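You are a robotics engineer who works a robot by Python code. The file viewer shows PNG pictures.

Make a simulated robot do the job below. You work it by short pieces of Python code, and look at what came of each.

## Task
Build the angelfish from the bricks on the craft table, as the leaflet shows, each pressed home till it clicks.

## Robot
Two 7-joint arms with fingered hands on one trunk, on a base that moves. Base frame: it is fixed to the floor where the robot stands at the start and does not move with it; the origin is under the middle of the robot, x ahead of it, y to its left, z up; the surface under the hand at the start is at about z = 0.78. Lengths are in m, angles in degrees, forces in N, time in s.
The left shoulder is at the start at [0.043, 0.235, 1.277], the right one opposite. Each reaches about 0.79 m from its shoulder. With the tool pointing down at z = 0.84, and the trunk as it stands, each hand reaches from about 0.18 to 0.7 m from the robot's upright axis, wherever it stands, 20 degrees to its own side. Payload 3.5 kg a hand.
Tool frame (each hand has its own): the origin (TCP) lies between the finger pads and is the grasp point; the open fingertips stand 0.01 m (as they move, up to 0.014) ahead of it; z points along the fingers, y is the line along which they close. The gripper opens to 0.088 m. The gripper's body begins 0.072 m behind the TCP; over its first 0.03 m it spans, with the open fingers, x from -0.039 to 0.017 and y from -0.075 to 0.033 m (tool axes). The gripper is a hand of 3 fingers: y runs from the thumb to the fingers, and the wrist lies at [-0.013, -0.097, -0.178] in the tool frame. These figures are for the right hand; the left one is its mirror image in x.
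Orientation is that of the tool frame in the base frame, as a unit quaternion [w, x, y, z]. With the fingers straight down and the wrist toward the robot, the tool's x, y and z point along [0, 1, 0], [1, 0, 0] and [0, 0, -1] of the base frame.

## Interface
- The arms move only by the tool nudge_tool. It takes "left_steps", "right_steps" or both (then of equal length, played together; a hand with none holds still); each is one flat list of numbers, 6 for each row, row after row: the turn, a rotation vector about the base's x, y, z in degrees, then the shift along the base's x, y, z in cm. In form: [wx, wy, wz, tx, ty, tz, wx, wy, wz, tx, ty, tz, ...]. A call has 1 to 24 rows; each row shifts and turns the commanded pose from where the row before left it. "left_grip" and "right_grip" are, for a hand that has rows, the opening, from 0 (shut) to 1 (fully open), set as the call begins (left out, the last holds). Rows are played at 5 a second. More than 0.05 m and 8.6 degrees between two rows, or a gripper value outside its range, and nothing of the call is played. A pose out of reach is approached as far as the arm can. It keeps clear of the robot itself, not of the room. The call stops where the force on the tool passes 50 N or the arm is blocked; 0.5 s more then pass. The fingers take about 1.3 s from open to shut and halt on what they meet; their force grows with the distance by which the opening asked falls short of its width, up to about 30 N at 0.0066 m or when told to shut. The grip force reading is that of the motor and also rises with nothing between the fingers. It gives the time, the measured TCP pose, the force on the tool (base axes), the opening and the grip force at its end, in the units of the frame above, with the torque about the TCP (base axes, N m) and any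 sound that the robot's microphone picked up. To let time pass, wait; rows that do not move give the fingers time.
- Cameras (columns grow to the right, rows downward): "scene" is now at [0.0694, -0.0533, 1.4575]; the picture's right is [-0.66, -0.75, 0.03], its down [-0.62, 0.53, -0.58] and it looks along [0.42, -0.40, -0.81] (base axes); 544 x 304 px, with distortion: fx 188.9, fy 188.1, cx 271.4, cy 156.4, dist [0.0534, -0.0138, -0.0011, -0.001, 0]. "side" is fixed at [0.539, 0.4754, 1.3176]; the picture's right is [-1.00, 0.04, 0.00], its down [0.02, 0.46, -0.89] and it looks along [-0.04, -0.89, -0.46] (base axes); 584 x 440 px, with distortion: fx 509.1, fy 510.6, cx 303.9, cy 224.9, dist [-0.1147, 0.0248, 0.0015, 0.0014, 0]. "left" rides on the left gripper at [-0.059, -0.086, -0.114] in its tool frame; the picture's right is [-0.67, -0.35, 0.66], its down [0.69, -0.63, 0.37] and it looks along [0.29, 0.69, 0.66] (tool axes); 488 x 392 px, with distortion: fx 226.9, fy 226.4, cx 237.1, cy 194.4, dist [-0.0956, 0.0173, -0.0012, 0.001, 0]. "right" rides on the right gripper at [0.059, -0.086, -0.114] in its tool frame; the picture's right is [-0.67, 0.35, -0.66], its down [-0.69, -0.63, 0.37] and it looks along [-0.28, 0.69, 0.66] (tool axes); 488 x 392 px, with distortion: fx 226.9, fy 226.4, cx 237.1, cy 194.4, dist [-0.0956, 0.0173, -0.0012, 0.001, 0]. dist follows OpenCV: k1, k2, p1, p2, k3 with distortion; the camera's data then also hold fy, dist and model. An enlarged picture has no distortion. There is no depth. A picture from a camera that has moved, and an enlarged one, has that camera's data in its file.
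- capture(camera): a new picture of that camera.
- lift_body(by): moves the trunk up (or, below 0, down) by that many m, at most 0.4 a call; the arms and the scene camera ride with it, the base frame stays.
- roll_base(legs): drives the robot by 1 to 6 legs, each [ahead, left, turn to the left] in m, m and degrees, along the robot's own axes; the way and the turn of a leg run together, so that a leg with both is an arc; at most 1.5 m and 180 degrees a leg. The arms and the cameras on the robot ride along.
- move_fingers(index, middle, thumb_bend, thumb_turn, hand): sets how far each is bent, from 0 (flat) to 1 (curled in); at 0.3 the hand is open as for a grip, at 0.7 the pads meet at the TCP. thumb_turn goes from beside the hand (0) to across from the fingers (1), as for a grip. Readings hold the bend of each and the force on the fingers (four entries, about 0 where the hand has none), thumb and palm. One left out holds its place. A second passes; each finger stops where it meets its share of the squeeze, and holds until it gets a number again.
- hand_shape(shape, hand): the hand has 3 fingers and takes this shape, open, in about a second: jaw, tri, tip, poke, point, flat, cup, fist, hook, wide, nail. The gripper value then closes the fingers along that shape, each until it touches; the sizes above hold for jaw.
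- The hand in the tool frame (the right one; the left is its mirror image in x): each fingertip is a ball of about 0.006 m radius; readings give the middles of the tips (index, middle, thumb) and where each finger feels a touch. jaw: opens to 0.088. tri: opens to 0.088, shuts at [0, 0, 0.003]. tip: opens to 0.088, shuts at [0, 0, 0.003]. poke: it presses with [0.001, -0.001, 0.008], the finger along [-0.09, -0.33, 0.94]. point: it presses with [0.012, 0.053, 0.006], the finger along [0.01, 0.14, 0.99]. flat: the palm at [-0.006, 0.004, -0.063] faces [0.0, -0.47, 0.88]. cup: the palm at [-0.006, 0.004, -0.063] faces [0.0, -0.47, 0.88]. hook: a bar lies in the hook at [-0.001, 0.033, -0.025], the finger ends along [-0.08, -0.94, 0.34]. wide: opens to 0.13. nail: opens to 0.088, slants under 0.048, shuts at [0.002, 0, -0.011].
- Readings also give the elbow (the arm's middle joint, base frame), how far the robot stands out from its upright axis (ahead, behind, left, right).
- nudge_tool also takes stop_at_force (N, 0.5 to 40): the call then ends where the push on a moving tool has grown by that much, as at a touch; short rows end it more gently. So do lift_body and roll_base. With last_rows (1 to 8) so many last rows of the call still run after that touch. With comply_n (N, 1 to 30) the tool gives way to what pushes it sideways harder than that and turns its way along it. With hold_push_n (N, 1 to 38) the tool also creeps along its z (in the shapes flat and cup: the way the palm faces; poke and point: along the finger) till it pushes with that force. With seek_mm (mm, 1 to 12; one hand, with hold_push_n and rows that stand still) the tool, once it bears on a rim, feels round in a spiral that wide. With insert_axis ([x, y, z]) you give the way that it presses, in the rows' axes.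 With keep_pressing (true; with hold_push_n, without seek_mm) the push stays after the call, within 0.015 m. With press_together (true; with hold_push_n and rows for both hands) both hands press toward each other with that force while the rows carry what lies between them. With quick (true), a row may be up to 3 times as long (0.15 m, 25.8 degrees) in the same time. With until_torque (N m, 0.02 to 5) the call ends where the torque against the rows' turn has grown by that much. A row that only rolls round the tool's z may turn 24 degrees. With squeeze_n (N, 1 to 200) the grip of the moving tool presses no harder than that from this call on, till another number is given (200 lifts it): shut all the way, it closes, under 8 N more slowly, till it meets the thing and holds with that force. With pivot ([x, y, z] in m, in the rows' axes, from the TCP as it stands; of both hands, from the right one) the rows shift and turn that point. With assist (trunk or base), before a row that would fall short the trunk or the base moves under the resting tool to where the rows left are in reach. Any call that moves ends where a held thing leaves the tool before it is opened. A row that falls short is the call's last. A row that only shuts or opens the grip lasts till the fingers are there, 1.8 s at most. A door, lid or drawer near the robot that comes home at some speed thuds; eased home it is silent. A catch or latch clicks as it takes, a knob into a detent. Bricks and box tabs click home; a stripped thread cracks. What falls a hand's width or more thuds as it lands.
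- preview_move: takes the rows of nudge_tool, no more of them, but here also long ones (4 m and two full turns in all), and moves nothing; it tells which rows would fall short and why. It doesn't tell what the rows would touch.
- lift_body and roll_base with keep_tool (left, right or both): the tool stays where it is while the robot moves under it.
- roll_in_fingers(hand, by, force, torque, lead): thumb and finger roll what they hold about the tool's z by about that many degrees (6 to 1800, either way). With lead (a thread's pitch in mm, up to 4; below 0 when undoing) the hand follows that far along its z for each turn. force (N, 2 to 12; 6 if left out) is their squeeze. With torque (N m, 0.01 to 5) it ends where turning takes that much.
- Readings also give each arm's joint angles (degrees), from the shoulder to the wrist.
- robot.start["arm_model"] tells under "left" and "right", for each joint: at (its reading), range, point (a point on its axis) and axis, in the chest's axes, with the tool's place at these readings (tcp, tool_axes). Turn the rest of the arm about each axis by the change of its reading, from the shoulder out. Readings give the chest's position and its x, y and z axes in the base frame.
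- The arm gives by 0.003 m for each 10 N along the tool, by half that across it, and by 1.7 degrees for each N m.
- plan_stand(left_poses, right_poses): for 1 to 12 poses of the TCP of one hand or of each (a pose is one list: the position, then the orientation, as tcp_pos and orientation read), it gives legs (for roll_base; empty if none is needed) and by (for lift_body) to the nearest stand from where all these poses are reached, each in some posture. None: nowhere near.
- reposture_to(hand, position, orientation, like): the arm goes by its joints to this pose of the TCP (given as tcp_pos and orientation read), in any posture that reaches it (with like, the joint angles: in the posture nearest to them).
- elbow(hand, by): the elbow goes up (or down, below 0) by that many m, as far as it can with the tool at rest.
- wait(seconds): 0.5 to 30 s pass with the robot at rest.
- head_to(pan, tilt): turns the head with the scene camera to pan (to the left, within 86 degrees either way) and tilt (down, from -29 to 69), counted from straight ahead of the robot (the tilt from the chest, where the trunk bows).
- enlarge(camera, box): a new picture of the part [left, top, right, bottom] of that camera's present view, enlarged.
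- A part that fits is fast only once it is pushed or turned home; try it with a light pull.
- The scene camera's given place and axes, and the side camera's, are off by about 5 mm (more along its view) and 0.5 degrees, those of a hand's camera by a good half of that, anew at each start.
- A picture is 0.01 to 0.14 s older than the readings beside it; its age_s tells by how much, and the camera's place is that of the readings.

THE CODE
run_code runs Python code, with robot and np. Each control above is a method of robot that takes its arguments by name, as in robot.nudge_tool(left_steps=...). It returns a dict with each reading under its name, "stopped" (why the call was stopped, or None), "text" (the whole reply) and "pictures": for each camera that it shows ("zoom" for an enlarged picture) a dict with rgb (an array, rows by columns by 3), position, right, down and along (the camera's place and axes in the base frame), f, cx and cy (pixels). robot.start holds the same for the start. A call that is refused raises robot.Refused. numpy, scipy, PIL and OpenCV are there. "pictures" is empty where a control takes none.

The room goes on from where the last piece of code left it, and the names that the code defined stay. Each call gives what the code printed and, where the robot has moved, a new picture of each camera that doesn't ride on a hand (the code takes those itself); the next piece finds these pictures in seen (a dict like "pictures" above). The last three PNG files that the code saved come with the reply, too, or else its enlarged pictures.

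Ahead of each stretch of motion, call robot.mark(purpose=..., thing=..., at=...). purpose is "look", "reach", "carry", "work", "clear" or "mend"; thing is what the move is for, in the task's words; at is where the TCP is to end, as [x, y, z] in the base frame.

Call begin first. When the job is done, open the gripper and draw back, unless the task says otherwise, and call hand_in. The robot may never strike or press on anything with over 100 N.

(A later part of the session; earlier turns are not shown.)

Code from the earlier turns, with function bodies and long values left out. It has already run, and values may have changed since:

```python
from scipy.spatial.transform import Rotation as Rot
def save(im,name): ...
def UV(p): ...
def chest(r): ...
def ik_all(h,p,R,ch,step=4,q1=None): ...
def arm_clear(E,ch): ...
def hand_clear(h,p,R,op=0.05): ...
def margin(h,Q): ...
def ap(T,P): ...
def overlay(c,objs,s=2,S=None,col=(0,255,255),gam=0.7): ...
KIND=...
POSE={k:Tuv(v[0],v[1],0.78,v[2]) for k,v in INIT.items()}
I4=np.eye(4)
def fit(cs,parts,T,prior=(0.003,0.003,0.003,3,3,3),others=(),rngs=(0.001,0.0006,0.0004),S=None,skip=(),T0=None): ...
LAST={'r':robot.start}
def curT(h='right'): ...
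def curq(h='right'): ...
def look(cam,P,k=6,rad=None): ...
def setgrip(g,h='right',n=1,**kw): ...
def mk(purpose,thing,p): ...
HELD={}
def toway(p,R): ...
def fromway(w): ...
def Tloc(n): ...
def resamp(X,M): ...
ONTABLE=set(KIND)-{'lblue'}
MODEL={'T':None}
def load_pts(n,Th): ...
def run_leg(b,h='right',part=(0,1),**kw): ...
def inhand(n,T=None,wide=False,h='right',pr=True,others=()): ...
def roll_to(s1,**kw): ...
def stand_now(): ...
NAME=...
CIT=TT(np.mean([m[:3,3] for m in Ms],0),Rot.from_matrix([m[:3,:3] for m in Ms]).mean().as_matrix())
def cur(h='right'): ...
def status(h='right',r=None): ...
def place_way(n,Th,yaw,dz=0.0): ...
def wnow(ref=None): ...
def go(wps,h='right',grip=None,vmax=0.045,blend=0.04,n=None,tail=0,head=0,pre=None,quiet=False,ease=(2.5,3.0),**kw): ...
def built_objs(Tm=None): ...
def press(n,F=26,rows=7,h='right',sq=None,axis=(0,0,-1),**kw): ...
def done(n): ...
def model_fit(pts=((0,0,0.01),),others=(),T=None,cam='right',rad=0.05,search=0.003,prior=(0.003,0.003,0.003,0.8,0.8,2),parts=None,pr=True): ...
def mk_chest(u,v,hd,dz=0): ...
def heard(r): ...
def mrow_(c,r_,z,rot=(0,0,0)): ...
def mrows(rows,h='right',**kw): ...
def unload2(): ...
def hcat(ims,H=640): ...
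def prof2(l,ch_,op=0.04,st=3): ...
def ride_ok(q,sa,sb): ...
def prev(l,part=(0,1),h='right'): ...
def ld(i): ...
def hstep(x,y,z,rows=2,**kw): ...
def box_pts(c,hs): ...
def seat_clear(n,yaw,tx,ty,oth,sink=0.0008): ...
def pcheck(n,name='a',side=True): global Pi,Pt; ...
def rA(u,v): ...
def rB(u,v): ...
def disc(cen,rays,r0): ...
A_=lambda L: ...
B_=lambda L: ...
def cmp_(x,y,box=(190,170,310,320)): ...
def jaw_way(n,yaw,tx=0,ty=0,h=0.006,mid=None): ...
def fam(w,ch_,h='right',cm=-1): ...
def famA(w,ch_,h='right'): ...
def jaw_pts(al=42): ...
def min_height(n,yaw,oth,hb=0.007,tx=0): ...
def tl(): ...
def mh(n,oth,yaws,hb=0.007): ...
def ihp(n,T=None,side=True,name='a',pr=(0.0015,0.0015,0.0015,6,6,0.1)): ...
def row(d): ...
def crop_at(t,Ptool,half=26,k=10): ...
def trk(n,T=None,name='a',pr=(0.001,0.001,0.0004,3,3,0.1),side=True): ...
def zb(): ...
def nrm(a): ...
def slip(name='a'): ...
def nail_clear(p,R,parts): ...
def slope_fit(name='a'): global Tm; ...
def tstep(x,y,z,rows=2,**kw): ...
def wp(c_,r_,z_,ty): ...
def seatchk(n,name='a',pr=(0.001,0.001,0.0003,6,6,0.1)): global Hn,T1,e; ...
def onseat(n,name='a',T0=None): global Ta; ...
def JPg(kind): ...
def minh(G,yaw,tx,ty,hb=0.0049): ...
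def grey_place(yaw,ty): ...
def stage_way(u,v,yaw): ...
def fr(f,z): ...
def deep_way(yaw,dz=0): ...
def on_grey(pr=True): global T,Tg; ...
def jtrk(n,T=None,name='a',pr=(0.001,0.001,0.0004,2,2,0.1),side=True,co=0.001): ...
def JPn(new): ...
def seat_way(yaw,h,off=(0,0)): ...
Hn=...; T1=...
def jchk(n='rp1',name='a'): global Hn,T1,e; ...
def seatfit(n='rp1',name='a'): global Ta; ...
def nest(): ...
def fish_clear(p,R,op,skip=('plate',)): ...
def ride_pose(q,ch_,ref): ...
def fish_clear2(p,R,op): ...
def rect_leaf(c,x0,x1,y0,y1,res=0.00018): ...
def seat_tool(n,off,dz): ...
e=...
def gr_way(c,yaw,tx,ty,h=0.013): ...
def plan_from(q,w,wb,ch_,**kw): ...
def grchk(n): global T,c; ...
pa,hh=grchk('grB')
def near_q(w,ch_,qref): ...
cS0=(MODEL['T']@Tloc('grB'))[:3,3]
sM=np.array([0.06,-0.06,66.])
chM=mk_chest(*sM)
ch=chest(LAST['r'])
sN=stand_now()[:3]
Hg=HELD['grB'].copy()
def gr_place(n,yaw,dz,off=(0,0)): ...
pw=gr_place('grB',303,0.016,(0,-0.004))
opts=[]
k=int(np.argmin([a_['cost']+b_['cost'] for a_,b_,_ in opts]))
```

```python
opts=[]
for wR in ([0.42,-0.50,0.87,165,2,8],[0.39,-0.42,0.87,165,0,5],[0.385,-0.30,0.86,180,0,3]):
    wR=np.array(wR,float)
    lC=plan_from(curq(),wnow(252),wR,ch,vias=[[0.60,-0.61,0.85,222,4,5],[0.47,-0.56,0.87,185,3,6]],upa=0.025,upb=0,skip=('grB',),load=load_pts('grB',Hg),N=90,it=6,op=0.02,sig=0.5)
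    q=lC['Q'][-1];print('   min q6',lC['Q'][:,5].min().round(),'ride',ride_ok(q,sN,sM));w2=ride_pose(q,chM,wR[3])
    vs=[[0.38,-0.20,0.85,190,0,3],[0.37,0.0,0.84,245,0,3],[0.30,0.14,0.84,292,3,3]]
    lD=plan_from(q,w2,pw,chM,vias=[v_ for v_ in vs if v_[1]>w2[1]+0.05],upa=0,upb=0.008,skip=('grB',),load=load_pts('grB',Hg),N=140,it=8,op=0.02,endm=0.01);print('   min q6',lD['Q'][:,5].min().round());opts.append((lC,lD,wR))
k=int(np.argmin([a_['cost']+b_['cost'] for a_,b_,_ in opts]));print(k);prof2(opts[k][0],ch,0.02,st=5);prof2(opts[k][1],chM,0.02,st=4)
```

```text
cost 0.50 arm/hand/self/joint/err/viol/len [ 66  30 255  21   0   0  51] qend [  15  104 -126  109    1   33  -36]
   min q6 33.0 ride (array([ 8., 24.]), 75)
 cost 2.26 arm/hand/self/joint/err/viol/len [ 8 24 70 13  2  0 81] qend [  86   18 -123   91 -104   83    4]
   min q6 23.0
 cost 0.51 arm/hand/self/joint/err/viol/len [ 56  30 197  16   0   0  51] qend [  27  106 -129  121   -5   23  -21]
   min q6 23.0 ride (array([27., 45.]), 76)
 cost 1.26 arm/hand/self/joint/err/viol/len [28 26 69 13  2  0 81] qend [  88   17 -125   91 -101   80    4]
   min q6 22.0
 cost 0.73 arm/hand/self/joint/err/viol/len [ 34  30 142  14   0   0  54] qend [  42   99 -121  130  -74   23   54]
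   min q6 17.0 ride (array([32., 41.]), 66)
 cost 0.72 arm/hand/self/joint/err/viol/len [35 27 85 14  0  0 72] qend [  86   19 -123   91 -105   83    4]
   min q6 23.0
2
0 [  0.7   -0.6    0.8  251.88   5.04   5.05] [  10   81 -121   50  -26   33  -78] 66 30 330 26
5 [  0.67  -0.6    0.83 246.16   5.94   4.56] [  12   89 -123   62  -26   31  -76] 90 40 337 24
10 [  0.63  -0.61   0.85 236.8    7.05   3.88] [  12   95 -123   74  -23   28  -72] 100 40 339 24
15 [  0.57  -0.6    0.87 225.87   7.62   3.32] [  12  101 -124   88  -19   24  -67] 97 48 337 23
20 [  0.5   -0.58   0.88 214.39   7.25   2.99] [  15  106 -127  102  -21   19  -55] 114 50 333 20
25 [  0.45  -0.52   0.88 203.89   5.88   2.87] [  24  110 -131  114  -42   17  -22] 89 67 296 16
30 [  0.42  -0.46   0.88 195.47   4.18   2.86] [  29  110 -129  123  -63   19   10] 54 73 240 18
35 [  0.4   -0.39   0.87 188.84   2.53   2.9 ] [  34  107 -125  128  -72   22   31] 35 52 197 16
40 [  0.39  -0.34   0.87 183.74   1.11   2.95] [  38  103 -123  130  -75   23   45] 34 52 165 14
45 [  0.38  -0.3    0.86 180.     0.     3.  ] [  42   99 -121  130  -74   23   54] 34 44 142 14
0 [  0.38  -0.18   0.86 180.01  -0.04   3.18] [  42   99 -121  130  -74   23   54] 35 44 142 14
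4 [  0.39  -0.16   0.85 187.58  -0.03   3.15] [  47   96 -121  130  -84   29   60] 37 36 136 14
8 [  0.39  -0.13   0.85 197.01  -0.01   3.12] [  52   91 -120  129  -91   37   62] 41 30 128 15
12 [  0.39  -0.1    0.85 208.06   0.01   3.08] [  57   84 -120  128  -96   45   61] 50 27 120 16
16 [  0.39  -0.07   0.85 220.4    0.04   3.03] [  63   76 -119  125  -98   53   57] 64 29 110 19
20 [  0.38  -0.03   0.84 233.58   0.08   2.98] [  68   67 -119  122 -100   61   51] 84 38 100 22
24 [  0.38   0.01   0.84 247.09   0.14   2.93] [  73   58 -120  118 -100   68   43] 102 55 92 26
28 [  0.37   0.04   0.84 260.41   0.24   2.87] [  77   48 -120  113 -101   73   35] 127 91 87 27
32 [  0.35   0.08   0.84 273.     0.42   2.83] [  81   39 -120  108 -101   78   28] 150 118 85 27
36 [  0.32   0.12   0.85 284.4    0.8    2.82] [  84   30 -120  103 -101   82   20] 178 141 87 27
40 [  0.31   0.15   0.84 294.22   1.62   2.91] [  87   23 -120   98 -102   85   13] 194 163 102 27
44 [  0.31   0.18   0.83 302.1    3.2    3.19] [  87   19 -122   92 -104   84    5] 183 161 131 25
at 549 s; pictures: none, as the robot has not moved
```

```python
wR=np.array([0.372,-0.29,0.85,175,0,3.])
lC=plan_from(curq(),wnow(252),wR,ch,vias=[[0.60,-0.61,0.855,222,6,5],[0.44,-0.53,0.875,185,4,4]],upa=0.025,upb=0,skip=('grB',),load=load_pts('grB',Hg),N=140,it=8,op=0.02,sig=0.5)
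q=lC['Q'][-1];rk=ride_ok(q,sN,sM);print('   min q6',lC['Q'][:,5].min().round(),'ride',rk)
if lC['info'][0]>32 and lC['info'][1]>25 and lC['info'][3]>9 and min(rk[0])>28:
    mk('carry',NAME['grB'],fromway(pw)[0]);r=run_leg(lC,vmax=0.036);print(heard(r),'pred',q.round());tl()
    T,c=inhand('grB');save(overlay(c,[(KIND['grB'],T)],1.8),'a');print('ride',ride_ok(curq(),stand_now()[:3],sM))
```

```text
cost 0.67 arm/hand/self/joint/err/viol/len [ 35  30 126  14   0   0  56] qend [  45   95 -126  130  -69   15   58]
   min q6 15.0 ride (array([37., 52.]), 56)
t 553.3 stopped None | uvz [ 0.3716 -0.2883  0.8532] yaw 175.1 z-axis [-0.007 -0.052 -0.999] read [ 0.3723 -0.2895  0.8504] F [-0.8 -0.7  0.1] w 0.0098 gf 5.4
   q [33.0, 98.2, -111.2, 131.3, -77.0, 20.0, 62.9] elbow [ 0.581 -0.348  1.284]
   >> stops so far: 1
   rows 18 err mm [-0.4  1.7  3.2] deg [0.   0.13 0.07]
[] pred [  45.   95. -126.  130.  -69.   15.   58.]
t 553.3 tips [[4.7, 8.6, 3.0], [-8.8, 9.4, 3.7], [0.9, -11.3, 2.3]] ff [2.4, 3.7, 4.6] w 0.0098 gf 5.4 bend [0.69, 0.67, 0.64, 1.0] Fz 0.1
     touch [[0.0027, 0.0052, 0.0028], [-0.0074, 0.0058, 0.0047], [-0.0008, -0.0079, 0.0017]] | None
held grB u 0.3728 v -0.2864 z 0.8335 yaw -71.33 tilt(2.28,-1.09) in tool mm [-3.03 -1.1  19.56] x-axis [ 0.913 -0.4    0.078] z [ 0.068 -0.039 -0.997] {'n': 32, 'nvis': 34, 'med_mm': 0.032, 'sd': array([0.97, 0.82, 1.72, 1.22, 1.22, 5.  ])}
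ride (array([41., 56.]), 62)
at 553 s; pictures: scene, side, a.png
```

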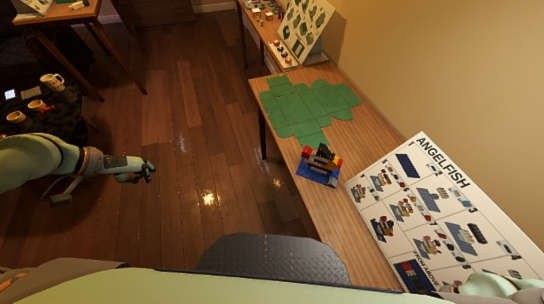

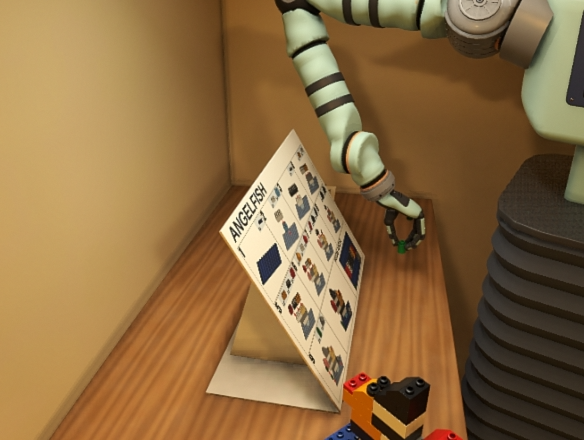

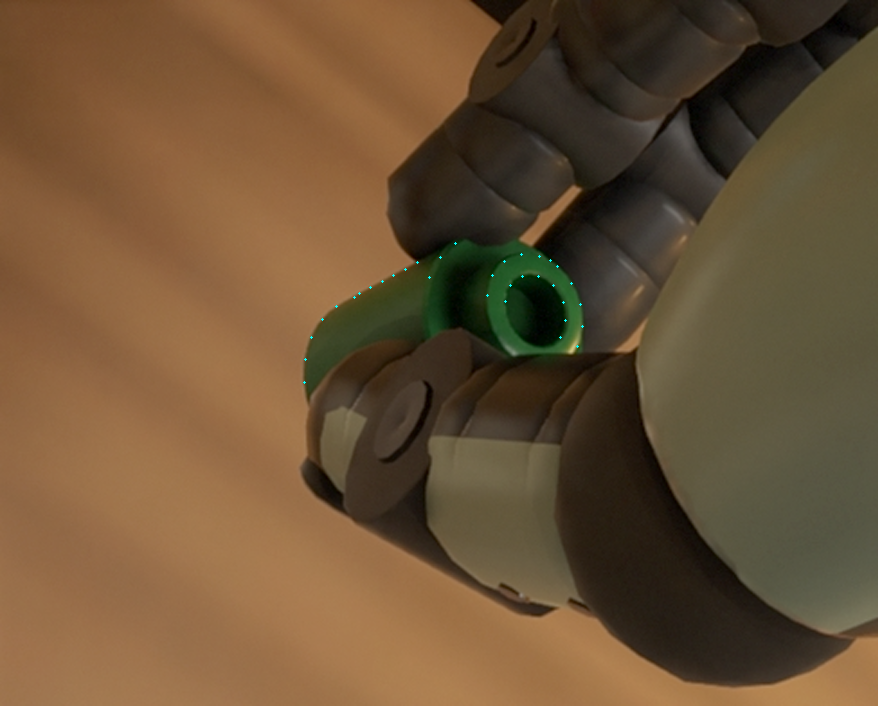

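```python
r=roll_to(sM);print(heard(r));ch=chest(LAST['r'])
pw=gr_place('grB',303,0.016,(0,-0.003));print(pw.round(3))
lD=plan_from(curq(),wnow(175),pw,ch,vias=[[0.38,-0.07,0.845,218,0,3],[0.36,0.04,0.84,260,0,3],[0.305,0.14,0.84,292,2,3]],upa=0,upb=0.008,skip=('grB',),load=load_pts('grB',HELD['grB']),N=160,it=8,op=0.02,endm=0.01,sig=0.6);print('   min q6',lD['Q'][:,5].min().round());prof2(lD,ch,0.02,st=5)
X,_=resamp(lD['X'][None],60);print('fish',min(fish_clear2(*fromway(x_),0.016)[0] for x_ in X[0][:52]),[fish_clear2(*fromway(x_),0.016)[0] for x_ in X[0][52::2]])
prev(lD)
```

```text
leg [0.1157, 0.05, 0.0] stand [ 0.0613 -0.0565 66.0008 -0.0012]
t 555.0 stopped None | uvz [ 0.3762 -0.1607  0.8523] yaw 175.1 z-axis [-0.007 -0.053 -0.999] read [ 0.3749 -0.161   0.8509] F [-0.3  0.4 -0.2] w 0.0094 gf 5.4
   q [32.9, 98.1, -111.2, 131.1, -76.8, 19.9, 62.8] elbow [ 0.585 -0.222  1.286]
   >> stops so far: 1
[]
[  0.312   0.182   0.822 303.378   2.127   3.47 ]
 cost 0.77 arm/hand/self/joint/err/viol/len [37 30 70 13  1  0 75] qend [  84   19 -121   90 -108   88    3]
   min q6 21.0
0 [  0.38  -0.16   0.85 175.11  -0.13   3.03] [  33   99 -111  131  -75   21   60] 39 54 129 13
5 [  0.38  -0.12   0.84 185.24   0.01   3.01] [  41   92 -110  129  -87   31   68] 37 39 116 15
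10 [  0.38  -0.08   0.84 198.29   0.2    2.98] [  49   84 -109  126  -93   43   67] 44 31 102 18
15 [  0.38  -0.04   0.84 213.72   0.44   2.96] [  56   75 -109  123  -97   55   61] 62 32 88 21
20 [  0.37   0.     0.84 230.7    0.7    2.94] [  64   65 -111  119 -100   65   53] 83 47 78 25
25 [  0.36   0.04   0.84 248.22   0.98   2.92] [  71   54 -113  116 -102   73   44] 107 77 72 28
30 [  0.34   0.07   0.85 265.2    1.25   2.91] [  77   44 -115  112 -104   80   34] 130 127 71 32
35 [  0.32   0.12   0.85 280.62   1.5    2.92] [  82   32 -115  105 -104   85   23] 163 149 80 32
40 [  0.3    0.17   0.84 293.67   1.8    3.13] [  85   23 -117   95 -104   89   11] 194 173 110 30
45 [  0.31   0.18   0.82 303.38   2.13   3.47] [  84   19 -121   90 -108   88    3] 174 159 135 26
fish 16.5 [26.8, 23.5, 19.7, 16.0]
every row is in reach
right fingertips at the last pose, as now bent (base frame): [[0.348, 0.109, 0.818], [0.336, 0.102, 0.816], [0.336, 0.126, 0.819]]
at 555 s; pictures: scene, side
```

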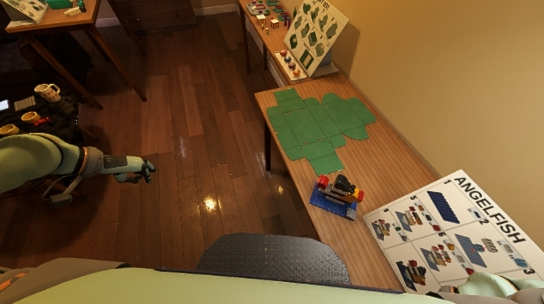

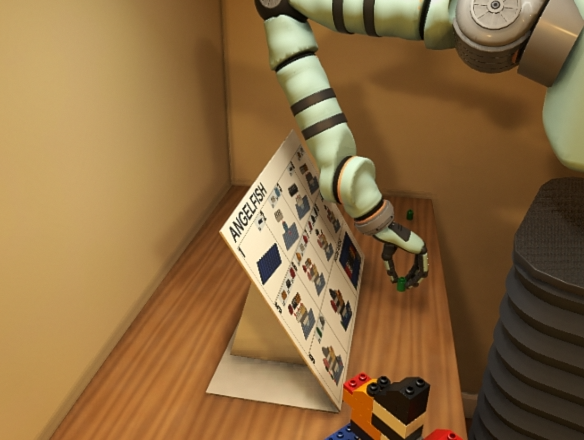

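```python
status();tl();print(stand_now())
X,_=resamp(lD['X'][None],60)
for i in range(24,60,3): print(i,X[0,i].round(3).tolist(),fish_clear2(*fromway(X[0,i]),0.016))
print(fish_clear2(*fromway(X[0,-1]),0.016),fish_clear2(*fromway(gr_place('grB',303,0)),0.016),fish_clear2(*fromway(gr_place('grB',303,0)),0.03))
```

```text
t 555.0 stopped None | uvz [ 0.3762 -0.1607  0.8523] yaw 175.1 z-axis [-0.007 -0.053 -0.999] read [ 0.3749 -0.161   0.8509] F [-0.3  0.4 -0.2] w 0.0094 gf 5.4
   q [32.9, 98.1, -111.2, 131.1, -76.8, 19.9, 62.8] elbow [ 0.585 -0.222  1.286]
t 555.0 tips [[4.7, 8.6, 3.0], [-9.3, 10.2, 4.4], [-0.5, -12.1, 1.6]] ff [2.2, 3.5, 4.4] w 0.0094 gf 5.4 bend [0.69, 0.66, 0.64, 1.0] Fz -0.2
     touch [[0.0024, 0.0046, 0.003], [-0.0067, 0.0075, 0.0038], [-0.0014, -0.0081, 0.0012]] | None
[ 0.0613 -0.0565 66.0008 -0.0012]
24 [0.375, -0.012, 0.84, 224.83, 0.61, 2.943] (60.7, 'orS', [-13.0, -55.0, -123.0, 42.0])
27 [0.371, 0.005, 0.841, 232.771, 0.736, 2.935] (50.1, 'orS', [-13.0, -55.0, -123.0, 42.0])
30 [0.366, 0.021, 0.843, 240.798, 0.865, 2.927] (37.3, 'blkSB', [-13.0, -75.0, -150.0, 42.0])
33 [0.36, 0.038, 0.845, 248.808, 0.993, 2.921] (27.5, 'blkSB', [-13.0, -55.0, -123.0, 42.0])
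36 [0.353, 0.054, 0.847, 256.696, 1.119, 2.915] (22.5, 'blkSB', [-13.0, -55.0, -123.0, 42.0])
39 [0.344, 0.072, 0.849, 264.363, 1.241, 2.91] (19.6, 'blkSB', [63.0, -94.0, -122.0, 21.0])
42 [0.334, 0.091, 0.851, 271.711, 1.357, 2.909] (17.2, 'blkSB', [63.0, -94.0, -122.0, 21.0])
45 [0.322, 0.113, 0.852, 278.655, 1.468, 2.916] (23.0, 'blkSB', [63.0, -94.0, -122.0, 21.0])
48 [0.309, 0.137, 0.851, 285.117, 1.583, 2.954] (32.8, 'redS', [0.0, -37.0, -45.0, 12.0])
51 [0.301, 0.158, 0.847, 291.031, 1.723, 3.058] (28.4, 'redS', [0.0, -35.0, -70.0, 17.0])
54 [0.303, 0.171, 0.84, 296.346, 1.883, 3.211] (23.5, 'redS', [0.0, -35.0, -70.0, 17.0])
57 [0.309, 0.179, 0.832, 301.028, 2.044, 3.38] (17.7, 'redS', [0.0, -35.0, -70.0, 17.0])
(13.9, 'redS', [-8.0, -10.0, -85.0, 24.0]) (10.6, 'redS', [-8.0, -10.0, -85.0, 24.0]) (10.6, 'redS', [-8.0, -10.0, -85.0, 24.0])
at 555 s; pictures: none, as the robot has not moved
```

```python
ch=chest(LAST['r'])
cands=[]
for zz in (0.885,0.90):
    l_=plan_from(curq(),wnow(175),pw,ch,vias=[[0.385,-0.07,0.85,210,0,3],[0.355,0.045,zz,252,1,3],[0.295,0.15,zz-0.015,290,2,3]],upa=0,upb=0.012,skip=('grB',),load=load_pts('grB',HELD['grB']),N=4,it=1,op=0.02,endm=0.01,sig=0.01)
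    X,_=resamp(l_['X'][None],60);fc=[fish_clear2(*fromway(x_),0.016)[0] for x_ in X[0]];print('  fish',min(fc[:50]),fc[50::2],'min q6',l_['Q'][:,5].min().round());cands.append((l_,min(fc[:50])))
ok=[c_ for c_ in cands if c_[1]>27 and c_[0]['info'][0]>30 and c_[0]['info'][1]>22 and c_[0]['info'][2]>50 and c_[0]['info'][3]>9]
if ok:
    lD=ok[0][0];prev(lD);mk('carry',NAME['grB'],fromway(pw)[0]);r=run_leg(lD,vmax=0.034);print(heard(r));tl()
    T,c=inhand('grB');c2=look('side',ap(T,[0,0,0.01]),k=5);save(hcat([overlay(c,built_objs()+[(KIND['grB'],T)],1.8),overlay(c2,[],1.5)],700),'a')
```

```text
cost 0.90 arm/hand/self/joint/err/viol/len [39 48 61 12  1  0 78] qend [  84   19 -120   90 -108   88    2]
  fish 37.8 [38.3, 35.5, 32.9, 25.1, 16.0] min q6 21.0
 cost 0.91 arm/hand/self/joint/err/viol/len [39 44 62 13  1  1 76] qend [  84   19 -120   90 -109   89    2]
  fish 40.9 [38.0, 32.6, 28.5, 22.7, 15.6] min q6 21.0
every row is in reach
right fingertips at the last pose, as now bent (base frame): [[0.348, 0.109, 0.818], [0.336, 0.102, 0.816], [0.336, 0.126, 0.819]]
t 561.7 stopped None | uvz [0.3097 0.1785 0.8197] yaw -56.8 z-axis [ 0.032  0.061 -0.998] read [0.3116 0.1807 0.82  ] F [-0.3  0.5  1.1] w 0.0083 gf 7.4
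   q [83.5, 18.6, -120.0, 89.5, -108.4, 88.5, 2.5] elbow [0.412 0.153 1.216]
   >> stops so far: 1
   rows 26 err mm [-2.7 -3.8 -2.7] deg [-0.2  -0.08 -0.13]
[]
t 561.7 tips [[5.0, 7.5, 2.4], [-9.3, 10.2, 4.4], [-0.5, -12.1, 1.6]] ff [3.2, 5.5, 6.1] w 0.0083 gf 7.4 bend [0.69, 0.66, 0.64, 1.0] Fz 1.1
     touch [[0.0022, 0.0055, 0.0035], [-0.0072, 0.0075, 0.0036], [-0.0016, -0.0073, 0.0016]] | None
held grB u 0.3068 v 0.1798 z 0.8002 yaw 56.82 tilt(-0.17,-3.61) in tool mm [-2.8  -2.07 19.48] x-axis [ 0.916 -0.401  0.014] z [ 0.023  0.018 -1.   ] {'n': 34, 'nvis': 37, 'med_mm': 0.073, 'sd': array([0.9 , 0.79, 1.75, 1.18, 1.47, 5.  ])}
at 562 s; pictures: scene, side, a.png
```

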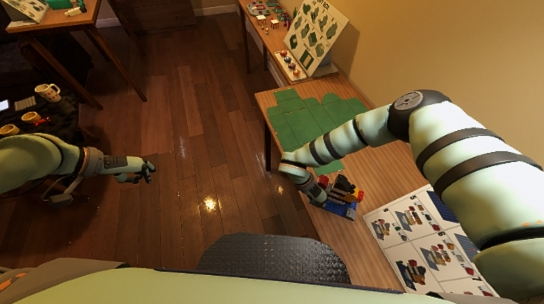

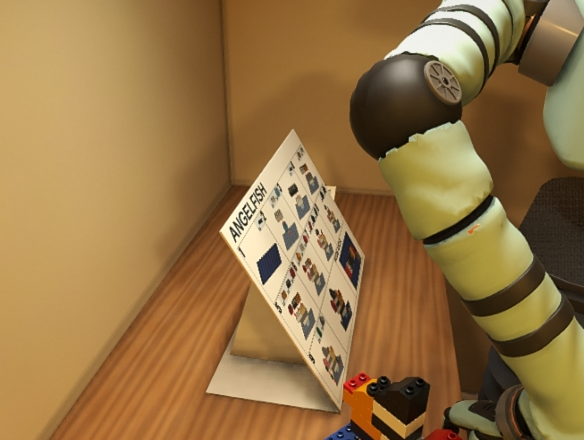

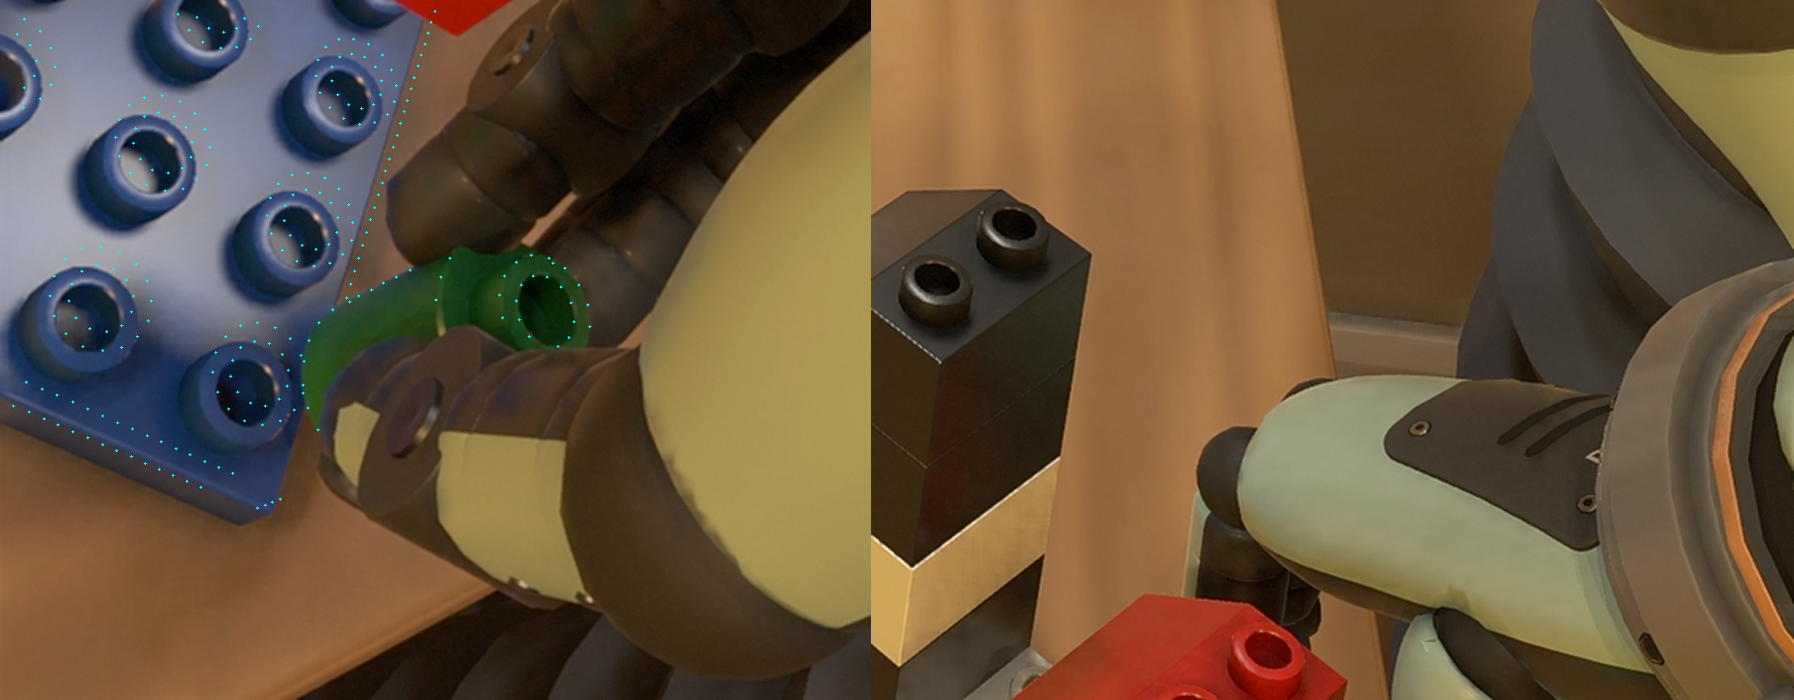

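```python
def gchk(n,zt=None,name='a',search=0.003,sz=0.0005):
    global e,T1,Hn,tl_
    Tt_=curT();H=HELD[n].copy()
    if zt is not None:
        cp=CIT[:3,3];d=H[:3,3]-cp;H[:3,3]+=d*(zt-H[2,3])/d[2]
    c=look('right',ap(Tt_@H,[0,0,0.011]),rad=0.019)
    T1,info=fit([c],[(KIND[n],I4)],Tt_@H,prior=(0.002,0.002,sz,3,3,0.1),rngs=(0.001,0.0006,0.0004,0.0003));Hn=np.linalg.inv(Tt_)@T1;HELD[n]=Hn
    print('held',(Hn[:3,3]*1000).round(2),'axis',Hn[:3,2].round(3),info['n'],info['nvis'],info['med_mm'])
    Tm,cs=model_fit([(-0.052,-0.026,0.008),(-0.045,-0.012,0.05)],others=[(KIND[n],T1)],rad=0.04,search=search);MODEL['T']=Tm
    e=ap(np.linalg.inv(Tm@Tloc(n)),T1[:3,3]);tl_=np.degrees((Tm[:3,:3].T@T1[:3,2])[:2]);print('off seat',(e*1000).round(2),'lean to col,row',tl_.round(1),'hand-fish',fish_clear2(*cur(),0.016))
    save(hcat([overlay(c,built_objs()+[(KIND[n],T1)],1.8),overlay(cs[-1],built_objs()+[(KIND[n],T1)],1.8)],700),name);return e
e=gchk('grB',zt=0.0187,search=0.005)
```

```text
held [-2.43 -2.73 18.74] axis [ 0.017  0.026 -1.   ] 38 38 0.066
model right u 0.3907 v 0.1662 z 0.7784 yaw -42.96 tilt(0.34,-0.01) | d mm [-1.1  1.2 -1.7] {'n': 1552, 'nvis': 1673, 'med_mm': 0.132, 'sd': array([0.04, 0.03, 0.08, 0.03, 0.02, 0.03])}
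off seat [ 0.66 -6.76 15.65] lean to col,row [ 2.4 -3.4] hand-fish (17.1, 'redS', [0.0, -35.0, -70.0, 17.0])
at 562 s; pictures: a.png
```

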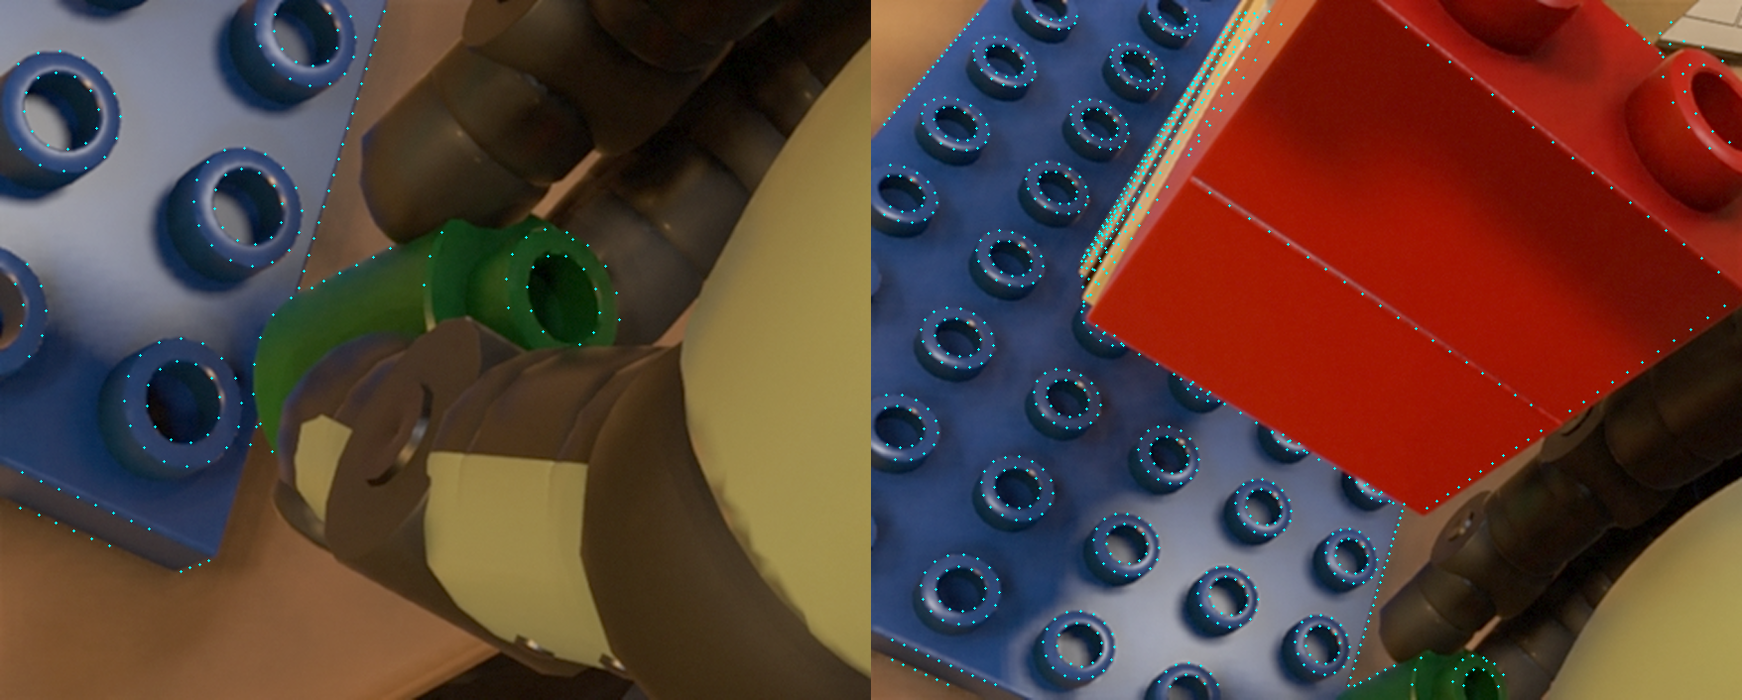

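```python
def gr_target(n,dz,lean=(0,-1.0),off=(0,0)):
    Tt_=curT();Tb=Tt_@HELD[n];Ts=MODEL['T']@Tloc(n);zt=MODEL['T'][:3,:3]@np.array([np.radians(lean[0]),np.radians(lean[1]),1.0]);zt/=np.linalg.norm(zt)
    v=np.cross(Tb[:3,2],zt);Rr=Rot.from_rotvec(v).as_matrix();R=Rr@Tt_[:3,:3];p=ap(Ts,[off[0],off[1],dz])-R@HELD[n][:3,3];return p,R
for dz in (0.006,0.0):
    tg=gr_target('grB',dz);print(toway(*tg).round(3),fish_clear2(*tg,0.016),fish_clear2(*tg,0.03))
tg=gr_target('grB',0.0065)
if fish_clear2(*tg,0.016)[0]>4:
    mk('carry',NAME['grB'],tg[0]);r=go([gr_target('grB',0.011),tg],n=4,blend=0.003);print(heard(r));tl();e=gchk('grB',zt=0.0187)
```

```text
[  0.314   0.185   0.81  -56.792  -1.03    1.655] (6.7, 'redS', [-8.0, -10.0, -85.0, 24.0]) (6.7, 'redS', [-8.0, -10.0, -85.0, 24.0])
[  0.314   0.185   0.804 -56.792  -1.03    1.655] (6.7, 'redS', [-8.0, -10.0, -85.0, 24.0]) (6.7, 'redS', [-8.0, -10.0, -85.0, 24.0])
t 562.7 stopped None | uvz [0.3134 0.1844 0.812 ] yaw -56.6 z-axis [ 0.029 -0.    -1.   ] read [0.3153 0.1853 0.812 ] F [-0.5  0.1 -0.3] w 0.0078 gf 6.7
   q [82.3, 16.3, -120.8, 82.9, -105.5, 90.8, -4.8] elbow [0.403 0.154 1.207]
   >> stops so far: 1
   rows 4 err mm [-0.3 -0.6  1.3] deg [-0.06  0.26  0.17]
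[]
t 562.7 tips [[5.0, 7.5, 2.4], [-9.3, 10.2, 4.4], [-0.5, -12.1, 1.6]] ff [3.0, 5.6, 6.2] w 0.0078 gf 6.7 bend [0.69, 0.66, 0.65, 1.0] Fz -0.3
     touch [[0.0028, 0.0045, 0.0027], [-0.007, 0.0066, 0.004], [-0.0017, -0.0081, 0.0024]] | None
held [-2.03 -2.83 18.76] axis [ 0.006  0.008 -1.   ] 36 37 0.084
model right u 0.3913 v 0.1656 z 0.7801 yaw -42.88 tilt(-0.02,-0.26) | d mm [ 0.6 -0.6  1.7] {'n': 1640, 'nvis': 1703, 'med_mm': 0.121, 'sd': array([0.05, 0.03, 0.07, 0.03, 0.03, 0.03])}
off seat [-0.74 -0.13  6.58] lean to col,row [-0.9 -0.7] hand-fish (6.1, 'redS', [-8.0, -10.0, -85.0, 24.0])
at 563 s; pictures: scene, side, a.png
```

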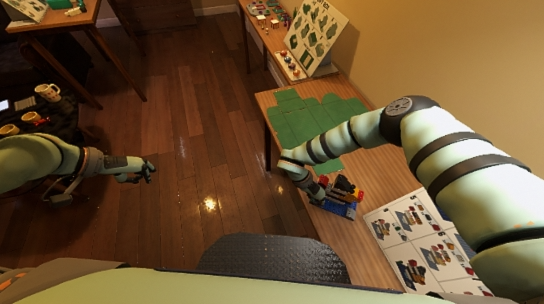

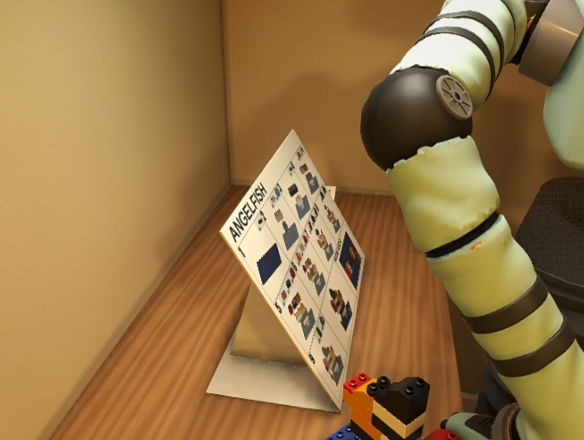

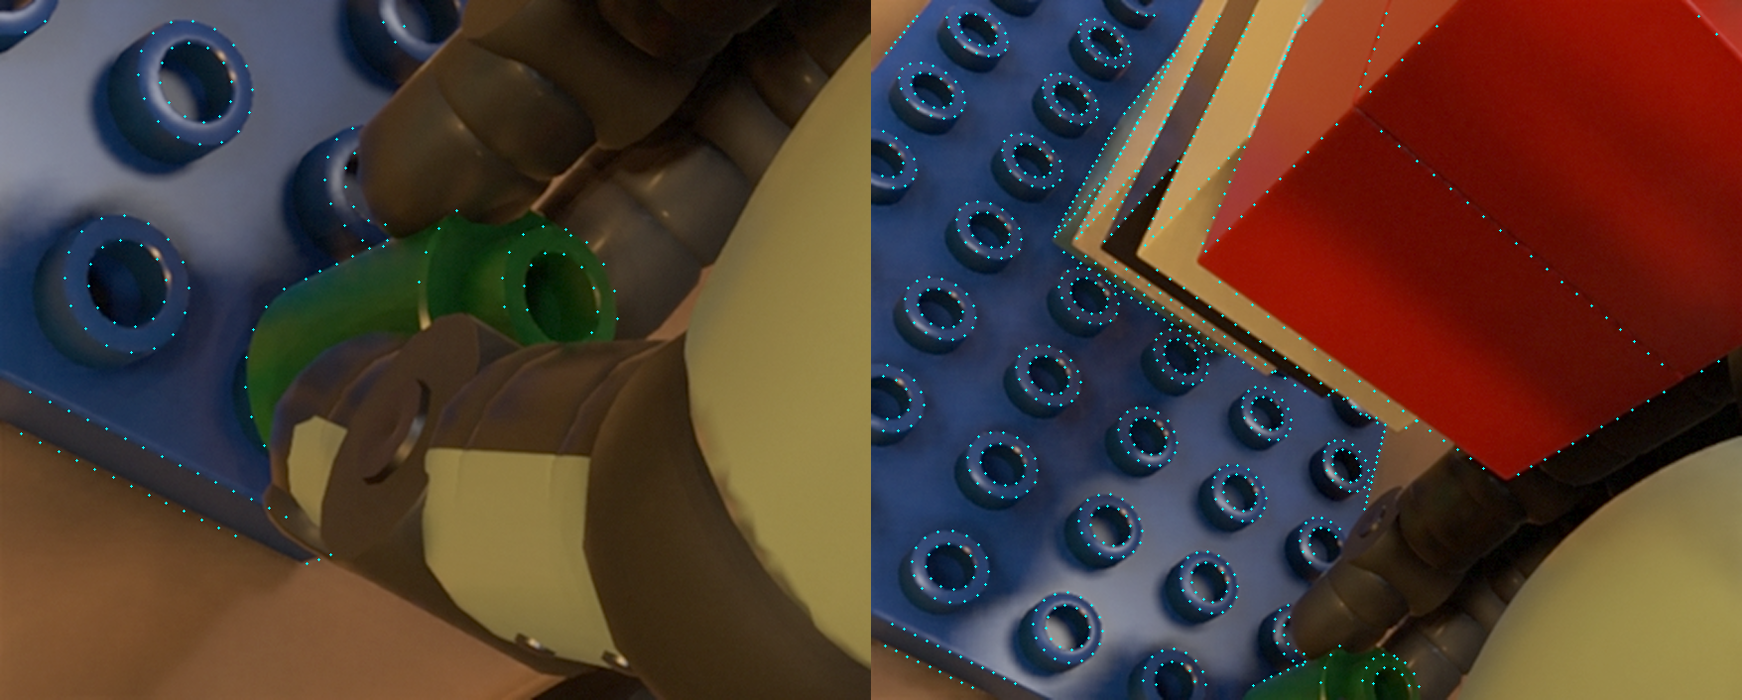

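```python
mk('carry',NAME['grB'],cur()[0]-[0,0,0.001])
r=mrows([mrow_(0.6,0.1,-1.2)]);e=gchk('grB',zt=0.0187,search=0.0015)
if np.linalg.norm(e[:2])<0.0007:
    r=press('grB',7,rows=9,comply_n=1);print('HEARD',heard(r));e=gchk('grB',search=0.0015,sz=0.0015)
```

```text
t 563.2 stopped None | uvz [0.3143 0.1845 0.8108] yaw -56.5 z-axis [ 0.027  0.003 -1.   ] read [0.3159 0.1864 0.8096] F [0.2 0.6 0.5] w 0.0071 gf 7.1
   q [82.2, 16.2, -120.9, 82.8, -105.6, 90.7, -4.7] elbow [0.402 0.153 1.203]
   >> stops so far: 1
held [-1.56 -2.63 18.77] axis [ 0.001 -0.005 -1.   ] 34 35 0.077
model right u 0.3920 v 0.1659 z 0.7799 yaw -42.83 tilt(0.13,-0.38) | d mm [ 0.7  0.3 -0.2] {'n': 1626, 'nvis': 1684, 'med_mm': 0.119, 'sd': array([0.05, 0.03, 0.07, 0.03, 0.03, 0.03])}
off seat [-0.29  0.35  5.39] lean to col,row [-1.6 -0.9] hand-fish (6.2, 'redS', [-8.0, -10.0, -85.0, 24.0])
t 565.2 stopped None | uvz [0.3163 0.186  0.8067] yaw -56.5 z-axis [ 0.03   0.003 -1.   ] read [0.3158 0.1867 0.8047] F [-0.1  1.8  4.7] w 0.0084 gf 7.0
   q [81.6, 15.7, -121.1, 81.7, -105.7, 90.4, -5.1] elbow [0.402 0.152 1.198]
   >> heard: click | stops so far: 1
   t 565.2 tips [[0.005, 0.0075, 0.0024], [-0.0087, 0.0098, 0.0029], [0.0011, -0.0108, 0.0013]] ff [3.7, 4.4, 0.0, 0.0, 6.9, 0.1] w 0.0084 gf 7.0
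   mean [0.49, 0.24, 3.37] torque [0.0, 0.01, -0.02]
HEARD ['heard: click']
held [-1.81 -3.1  19.  ] axis [ 0.027  0.002 -1.   ] 28 33 0.099
model right u 0.3936 v 0.1667 z 0.7810 yaw -42.77 tilt(-0.05,-0.31) | d mm [1.6 0.8 1.1] {'n': 1534, 'nvis': 1602, 'med_mm': 0.115, 'sd': array([0.05, 0.04, 0.07, 0.03, 0.03, 0.03])}
off seat [-0.9   1.16  0.19] lean to col,row [-0.8  0.4] hand-fish (5.4, 'redS', [-8.0, -10.0, -85.0, 24.0])
at 565 s; pictures: scene, side, a.png
```

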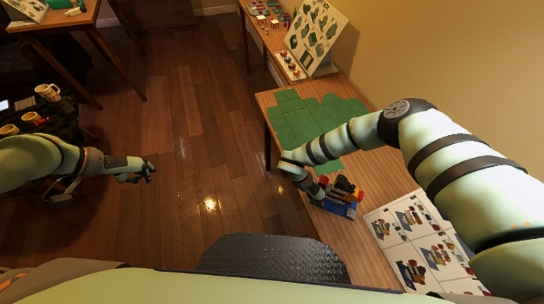

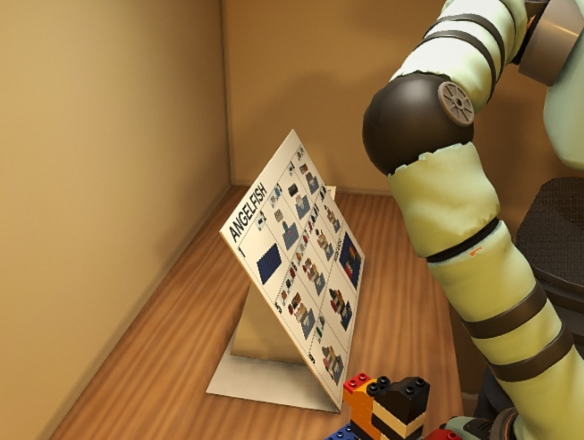

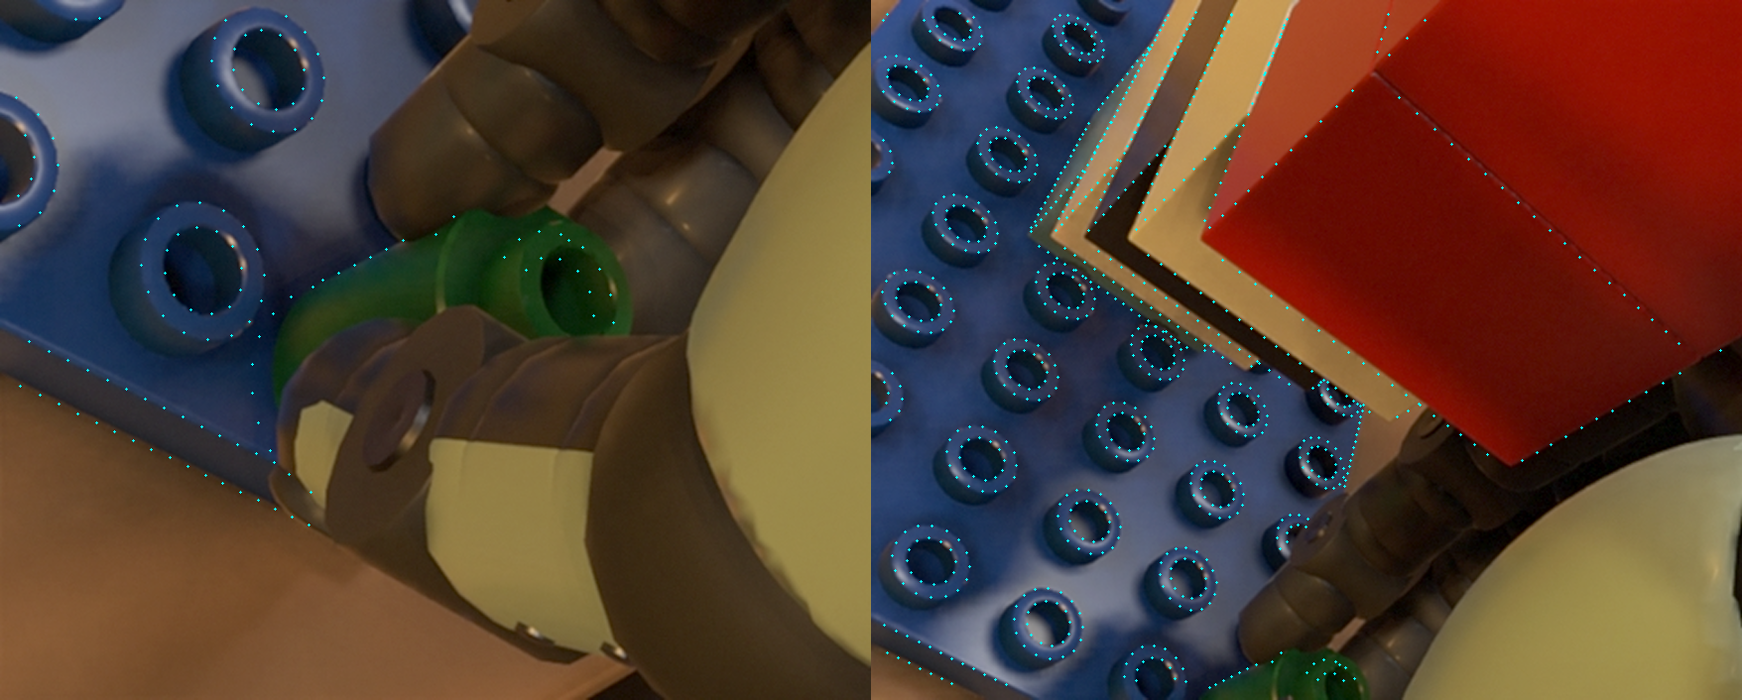

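```python
done('grB');HELD.pop('grB',None);ch=chest(LAST['r'])
w0=wnow(303);wup=w0+[0,0,0.028,0,0,0];wup[:3]+=UV(MODEL['T'][:3,:3]@np.array([0,-0.002,0]))
lo=plan_from(curq(),w0,wup,ch,vias=None,upa=0,upb=0,N=4,it=1,op=0.028,sig=0.01,skip=('grB',))
opts=[]
for yw in (150,172):
    wA=gr_way(POSE['grA'][:3,3],yw,0,0,0.0128)
    l_=plan_from(lo['Q'][-1],wup,wA+[0,0,0.028,0,0,0],ch,vias=[[0.295,0.15,0.875,290,1,3],[0.355,0.045,0.89,252,1,3],[0.38,-0.08,0.855,205,0,3],[0.365,-0.30,0.85,160,0,2]],upa=0,upb=0.012,skip=('grA','grB'),N=120,it=6,op=0.03,sig=0.25)
    X,_=resamp(l_['X'][None],80);fc=[fish_clear2(*fromway(x_),0.028)[0] for x_ in X[0][:40]];print('  fish',fc[:10:2],min(fc[10:]),'min q6',l_['Q'][:,5].min().round());opts.append((l_,wA))
for l_,_ in opts: prof2(l_,ch,0.03,st=5)
```

```text
cost 0.04 arm/hand/self/joint/err/viol/len [154 153 141  26   0   0   4] qend [  85   19 -120   88 -105   92   -4]
 cost 1.42 arm/hand/self/joint/err/viol/len [ 35  20  58  15   3   0 101] qend [-48  73 -80  65   6  69 -66]
  fish [11.4, 19.8, 28.0, 34.4, 39.6] 33.4 min q6 18.0
 cost 1.15 arm/hand/self/joint/err/viol/len [37 25 67 15  3  0 96] qend [-46  78 -79  76   2  49 -71]
  fish [11.4, 20.0, 28.4, 34.6, 43.8] 39.4 min q6 17.0
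0 [  0.31   0.18   0.83 303.46  -0.8    1.57] [  85   19 -120   88 -105   92   -4] 181 164 141 27
5 [  0.31   0.13   0.87 291.15  -3.52   0.38] [  85   26 -116  100 -101   92   10] 193 165 87 31
10 [  0.32   0.08   0.88 273.54  -2.98   0.4 ] [  81   39 -113  111  -99   87   25] 154 160 62 33
15 [  0.34   0.04   0.88 252.73  -1.8    0.28] [  74   54 -111  119  -99   78   39] 128 106 60 25
20 [  0.36  -0.02   0.87 229.82  -1.59  -0.79] [  63   71 -110  125  -98   64   50] 91 55 76 19
25 [  0.37  -0.11   0.85 206.19  -2.58  -1.73] [  47   88 -112  129  -93   43   54] 48 27 112 15
30 [  0.36  -0.24   0.84 189.02  -3.53  -0.46] [  24   98 -114  126  -66   20   29] 35 35 155 18
35 [  0.35  -0.36   0.84 174.84  -2.9    0.34] [-23  97 -86 113  -6  24 -39] 40 59 193 31
40 [  0.35  -0.47   0.84 160.98  -1.4    0.27] [-42  86 -79  91   8  47 -62] 114 108 246 24
45 [  0.34  -0.54   0.83 150.     0.     0.  ] [-48  73 -80  65   6  69 -66] 50 20 299 18
0 [  0.31   0.18   0.83 303.46  -0.8    1.57] [  85   19 -120   88 -105   92   -4] 181 164 141 27
5 [  0.31   0.12   0.87 290.61  -0.56   1.68] [  85   29 -116  105 -104   90   15] 190 165 82 31
10 [  0.34   0.05   0.88 274.03   0.13   1.21] [  80   46 -117  120 -107   82   31] 149 139 70 24
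15 [  0.36  -0.     0.87 254.24  -0.9    0.8 ] [  73   59 -116  124 -105   75   41] 118 84 82 20
20 [  0.37  -0.05   0.86 232.49  -2.68   0.53] [  63   73 -114  126 -100   64   48] 86 45 99 18
25 [  0.37  -0.14   0.85 210.08  -4.57   0.63] [  49   88 -116  129  -94   46   51] 48 25 126 15
30 [  0.36  -0.26   0.85 195.24  -4.93   1.04] [  28   97 -121  126  -76   23   32] 37 31 163 18
35 [  0.35  -0.38   0.84 185.58  -3.58   0.92] [-14  98 -96 114 -20  19 -30] 41 62 201 30
40 [  0.35  -0.48   0.84 177.54  -1.6    0.44] [-40  90 -81  96   2  34 -63] 105 113 255 26
45 [  0.34  -0.54   0.83 172.     0.     0.  ] [-46  78 -79  76   2  49 -71] 86 46 303 20
at 565 s; pictures: none, as the robot has not moved
```

```python
wA=gr_way(POSE['grA'][:3,3],168,0,0,0.0128);cands=[]
for vs in ([[0.295,0.15,0.875,290,1,3],[0.355,0.045,0.89,252,1,3],[0.38,-0.08,0.855,198,0,3],[0.368,-0.28,0.85,150,0,2]],
           [[0.295,0.15,0.875,288,1,3],[0.36,0.03,0.89,243,1,3],[0.375,-0.12,0.85,180,0,3],[0.36,-0.33,0.85,165,0,2]]):
    l_=plan_from(lo['Q'][-1],wup,wA+[0,0,0.028,0,0,0],ch,vias=vs,upa=0,upb=0.012,skip=('grA','grB'),N=60,it=3,op=0.03,sig=0.08)
    X,_=resamp(l_['X'][None],80);fc=[fish_clear2(*fromway(x_),0.028)[0] for x_ in X[0][:40]];print('  fish',fc[:10:2],min(fc[10:]),'min q6',l_['Q'][:,5].min().round());cands.append((l_,min(fc[10:])))
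ok=[c_[0] for c_ in cands if c_[1]>27 and c_[0]['info'][0]>32 and c_[0]['info'][1]>30 and c_[0]['info'][2]>50 and c_[0]['info'][3]>9 and c_[0]['info'][5]<1.5]
if ok:
    lE=min(ok,key=lambda l_:l_['cost'])
    mk('clear',NAME['grB'],fromway(wup)[0]);r=go([fromway(wup)],n=3,grip=0.32,pre=unload2());print(heard(r))
    Ts=MODEL['T']@Tloc('grB');c=look('right',ap(Ts,[0,0,0.011]),rad=0.022);Tm,cs=model_fit([(-0.052,-0.026,0.008),(-0.045,-0.012,0.05)],rad=0.04,search=0.003);MODEL['T']=Tm
    save(overlay(c,built_objs(),1.8),'a')
```

```text
cost 1.32 arm/hand/self/joint/err/viol/len [ 40  30  65  13   4   0 100] qend [-43  78 -84  74   6  53 -72]
  fish [11.4, 21.7, 30.5, 36.9, 42.3] 42.0 min q6 17.0
 cost 1.27 arm/hand/self/joint/err/viol/len [ 40  38  60  14   3   0 105] qend [-50  77 -73  74  -2  52 -67]
  fish [11.4, 21.7, 28.2, 32.6, 37.7] 38.4 min q6 14.0
t 566.9 stopped None | uvz [0.3127 0.1854 0.8337] yaw -56.5 z-axis [ 0.028  0.004 -1.   ] read [0.3136 0.1856 0.8312] F [0.6 0.1 0.8] w 0.0281 gf 0.0
   q [85.1, 18.1, -120.0, 87.2, -104.8, 91.6, -3.7] elbow [0.407 0.156 1.225]
   >> stops so far: 1
   rows 6 err mm [-2.3  0.8 -1. ] deg [0.06 0.11 0.02]
[]
model right u 0.3917 v 0.1668 z 0.7802 yaw -42.82 tilt(-0.07,-0.08) | d mm [-1.9  0.1 -0.8] {'n': 1597, 'nvis': 1748, 'med_mm': 0.095, 'sd': array([0.05, 0.03, 0.08, 0.02, 0.04, 0.03])}
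at 567 s; pictures: scene, side, a.png
```

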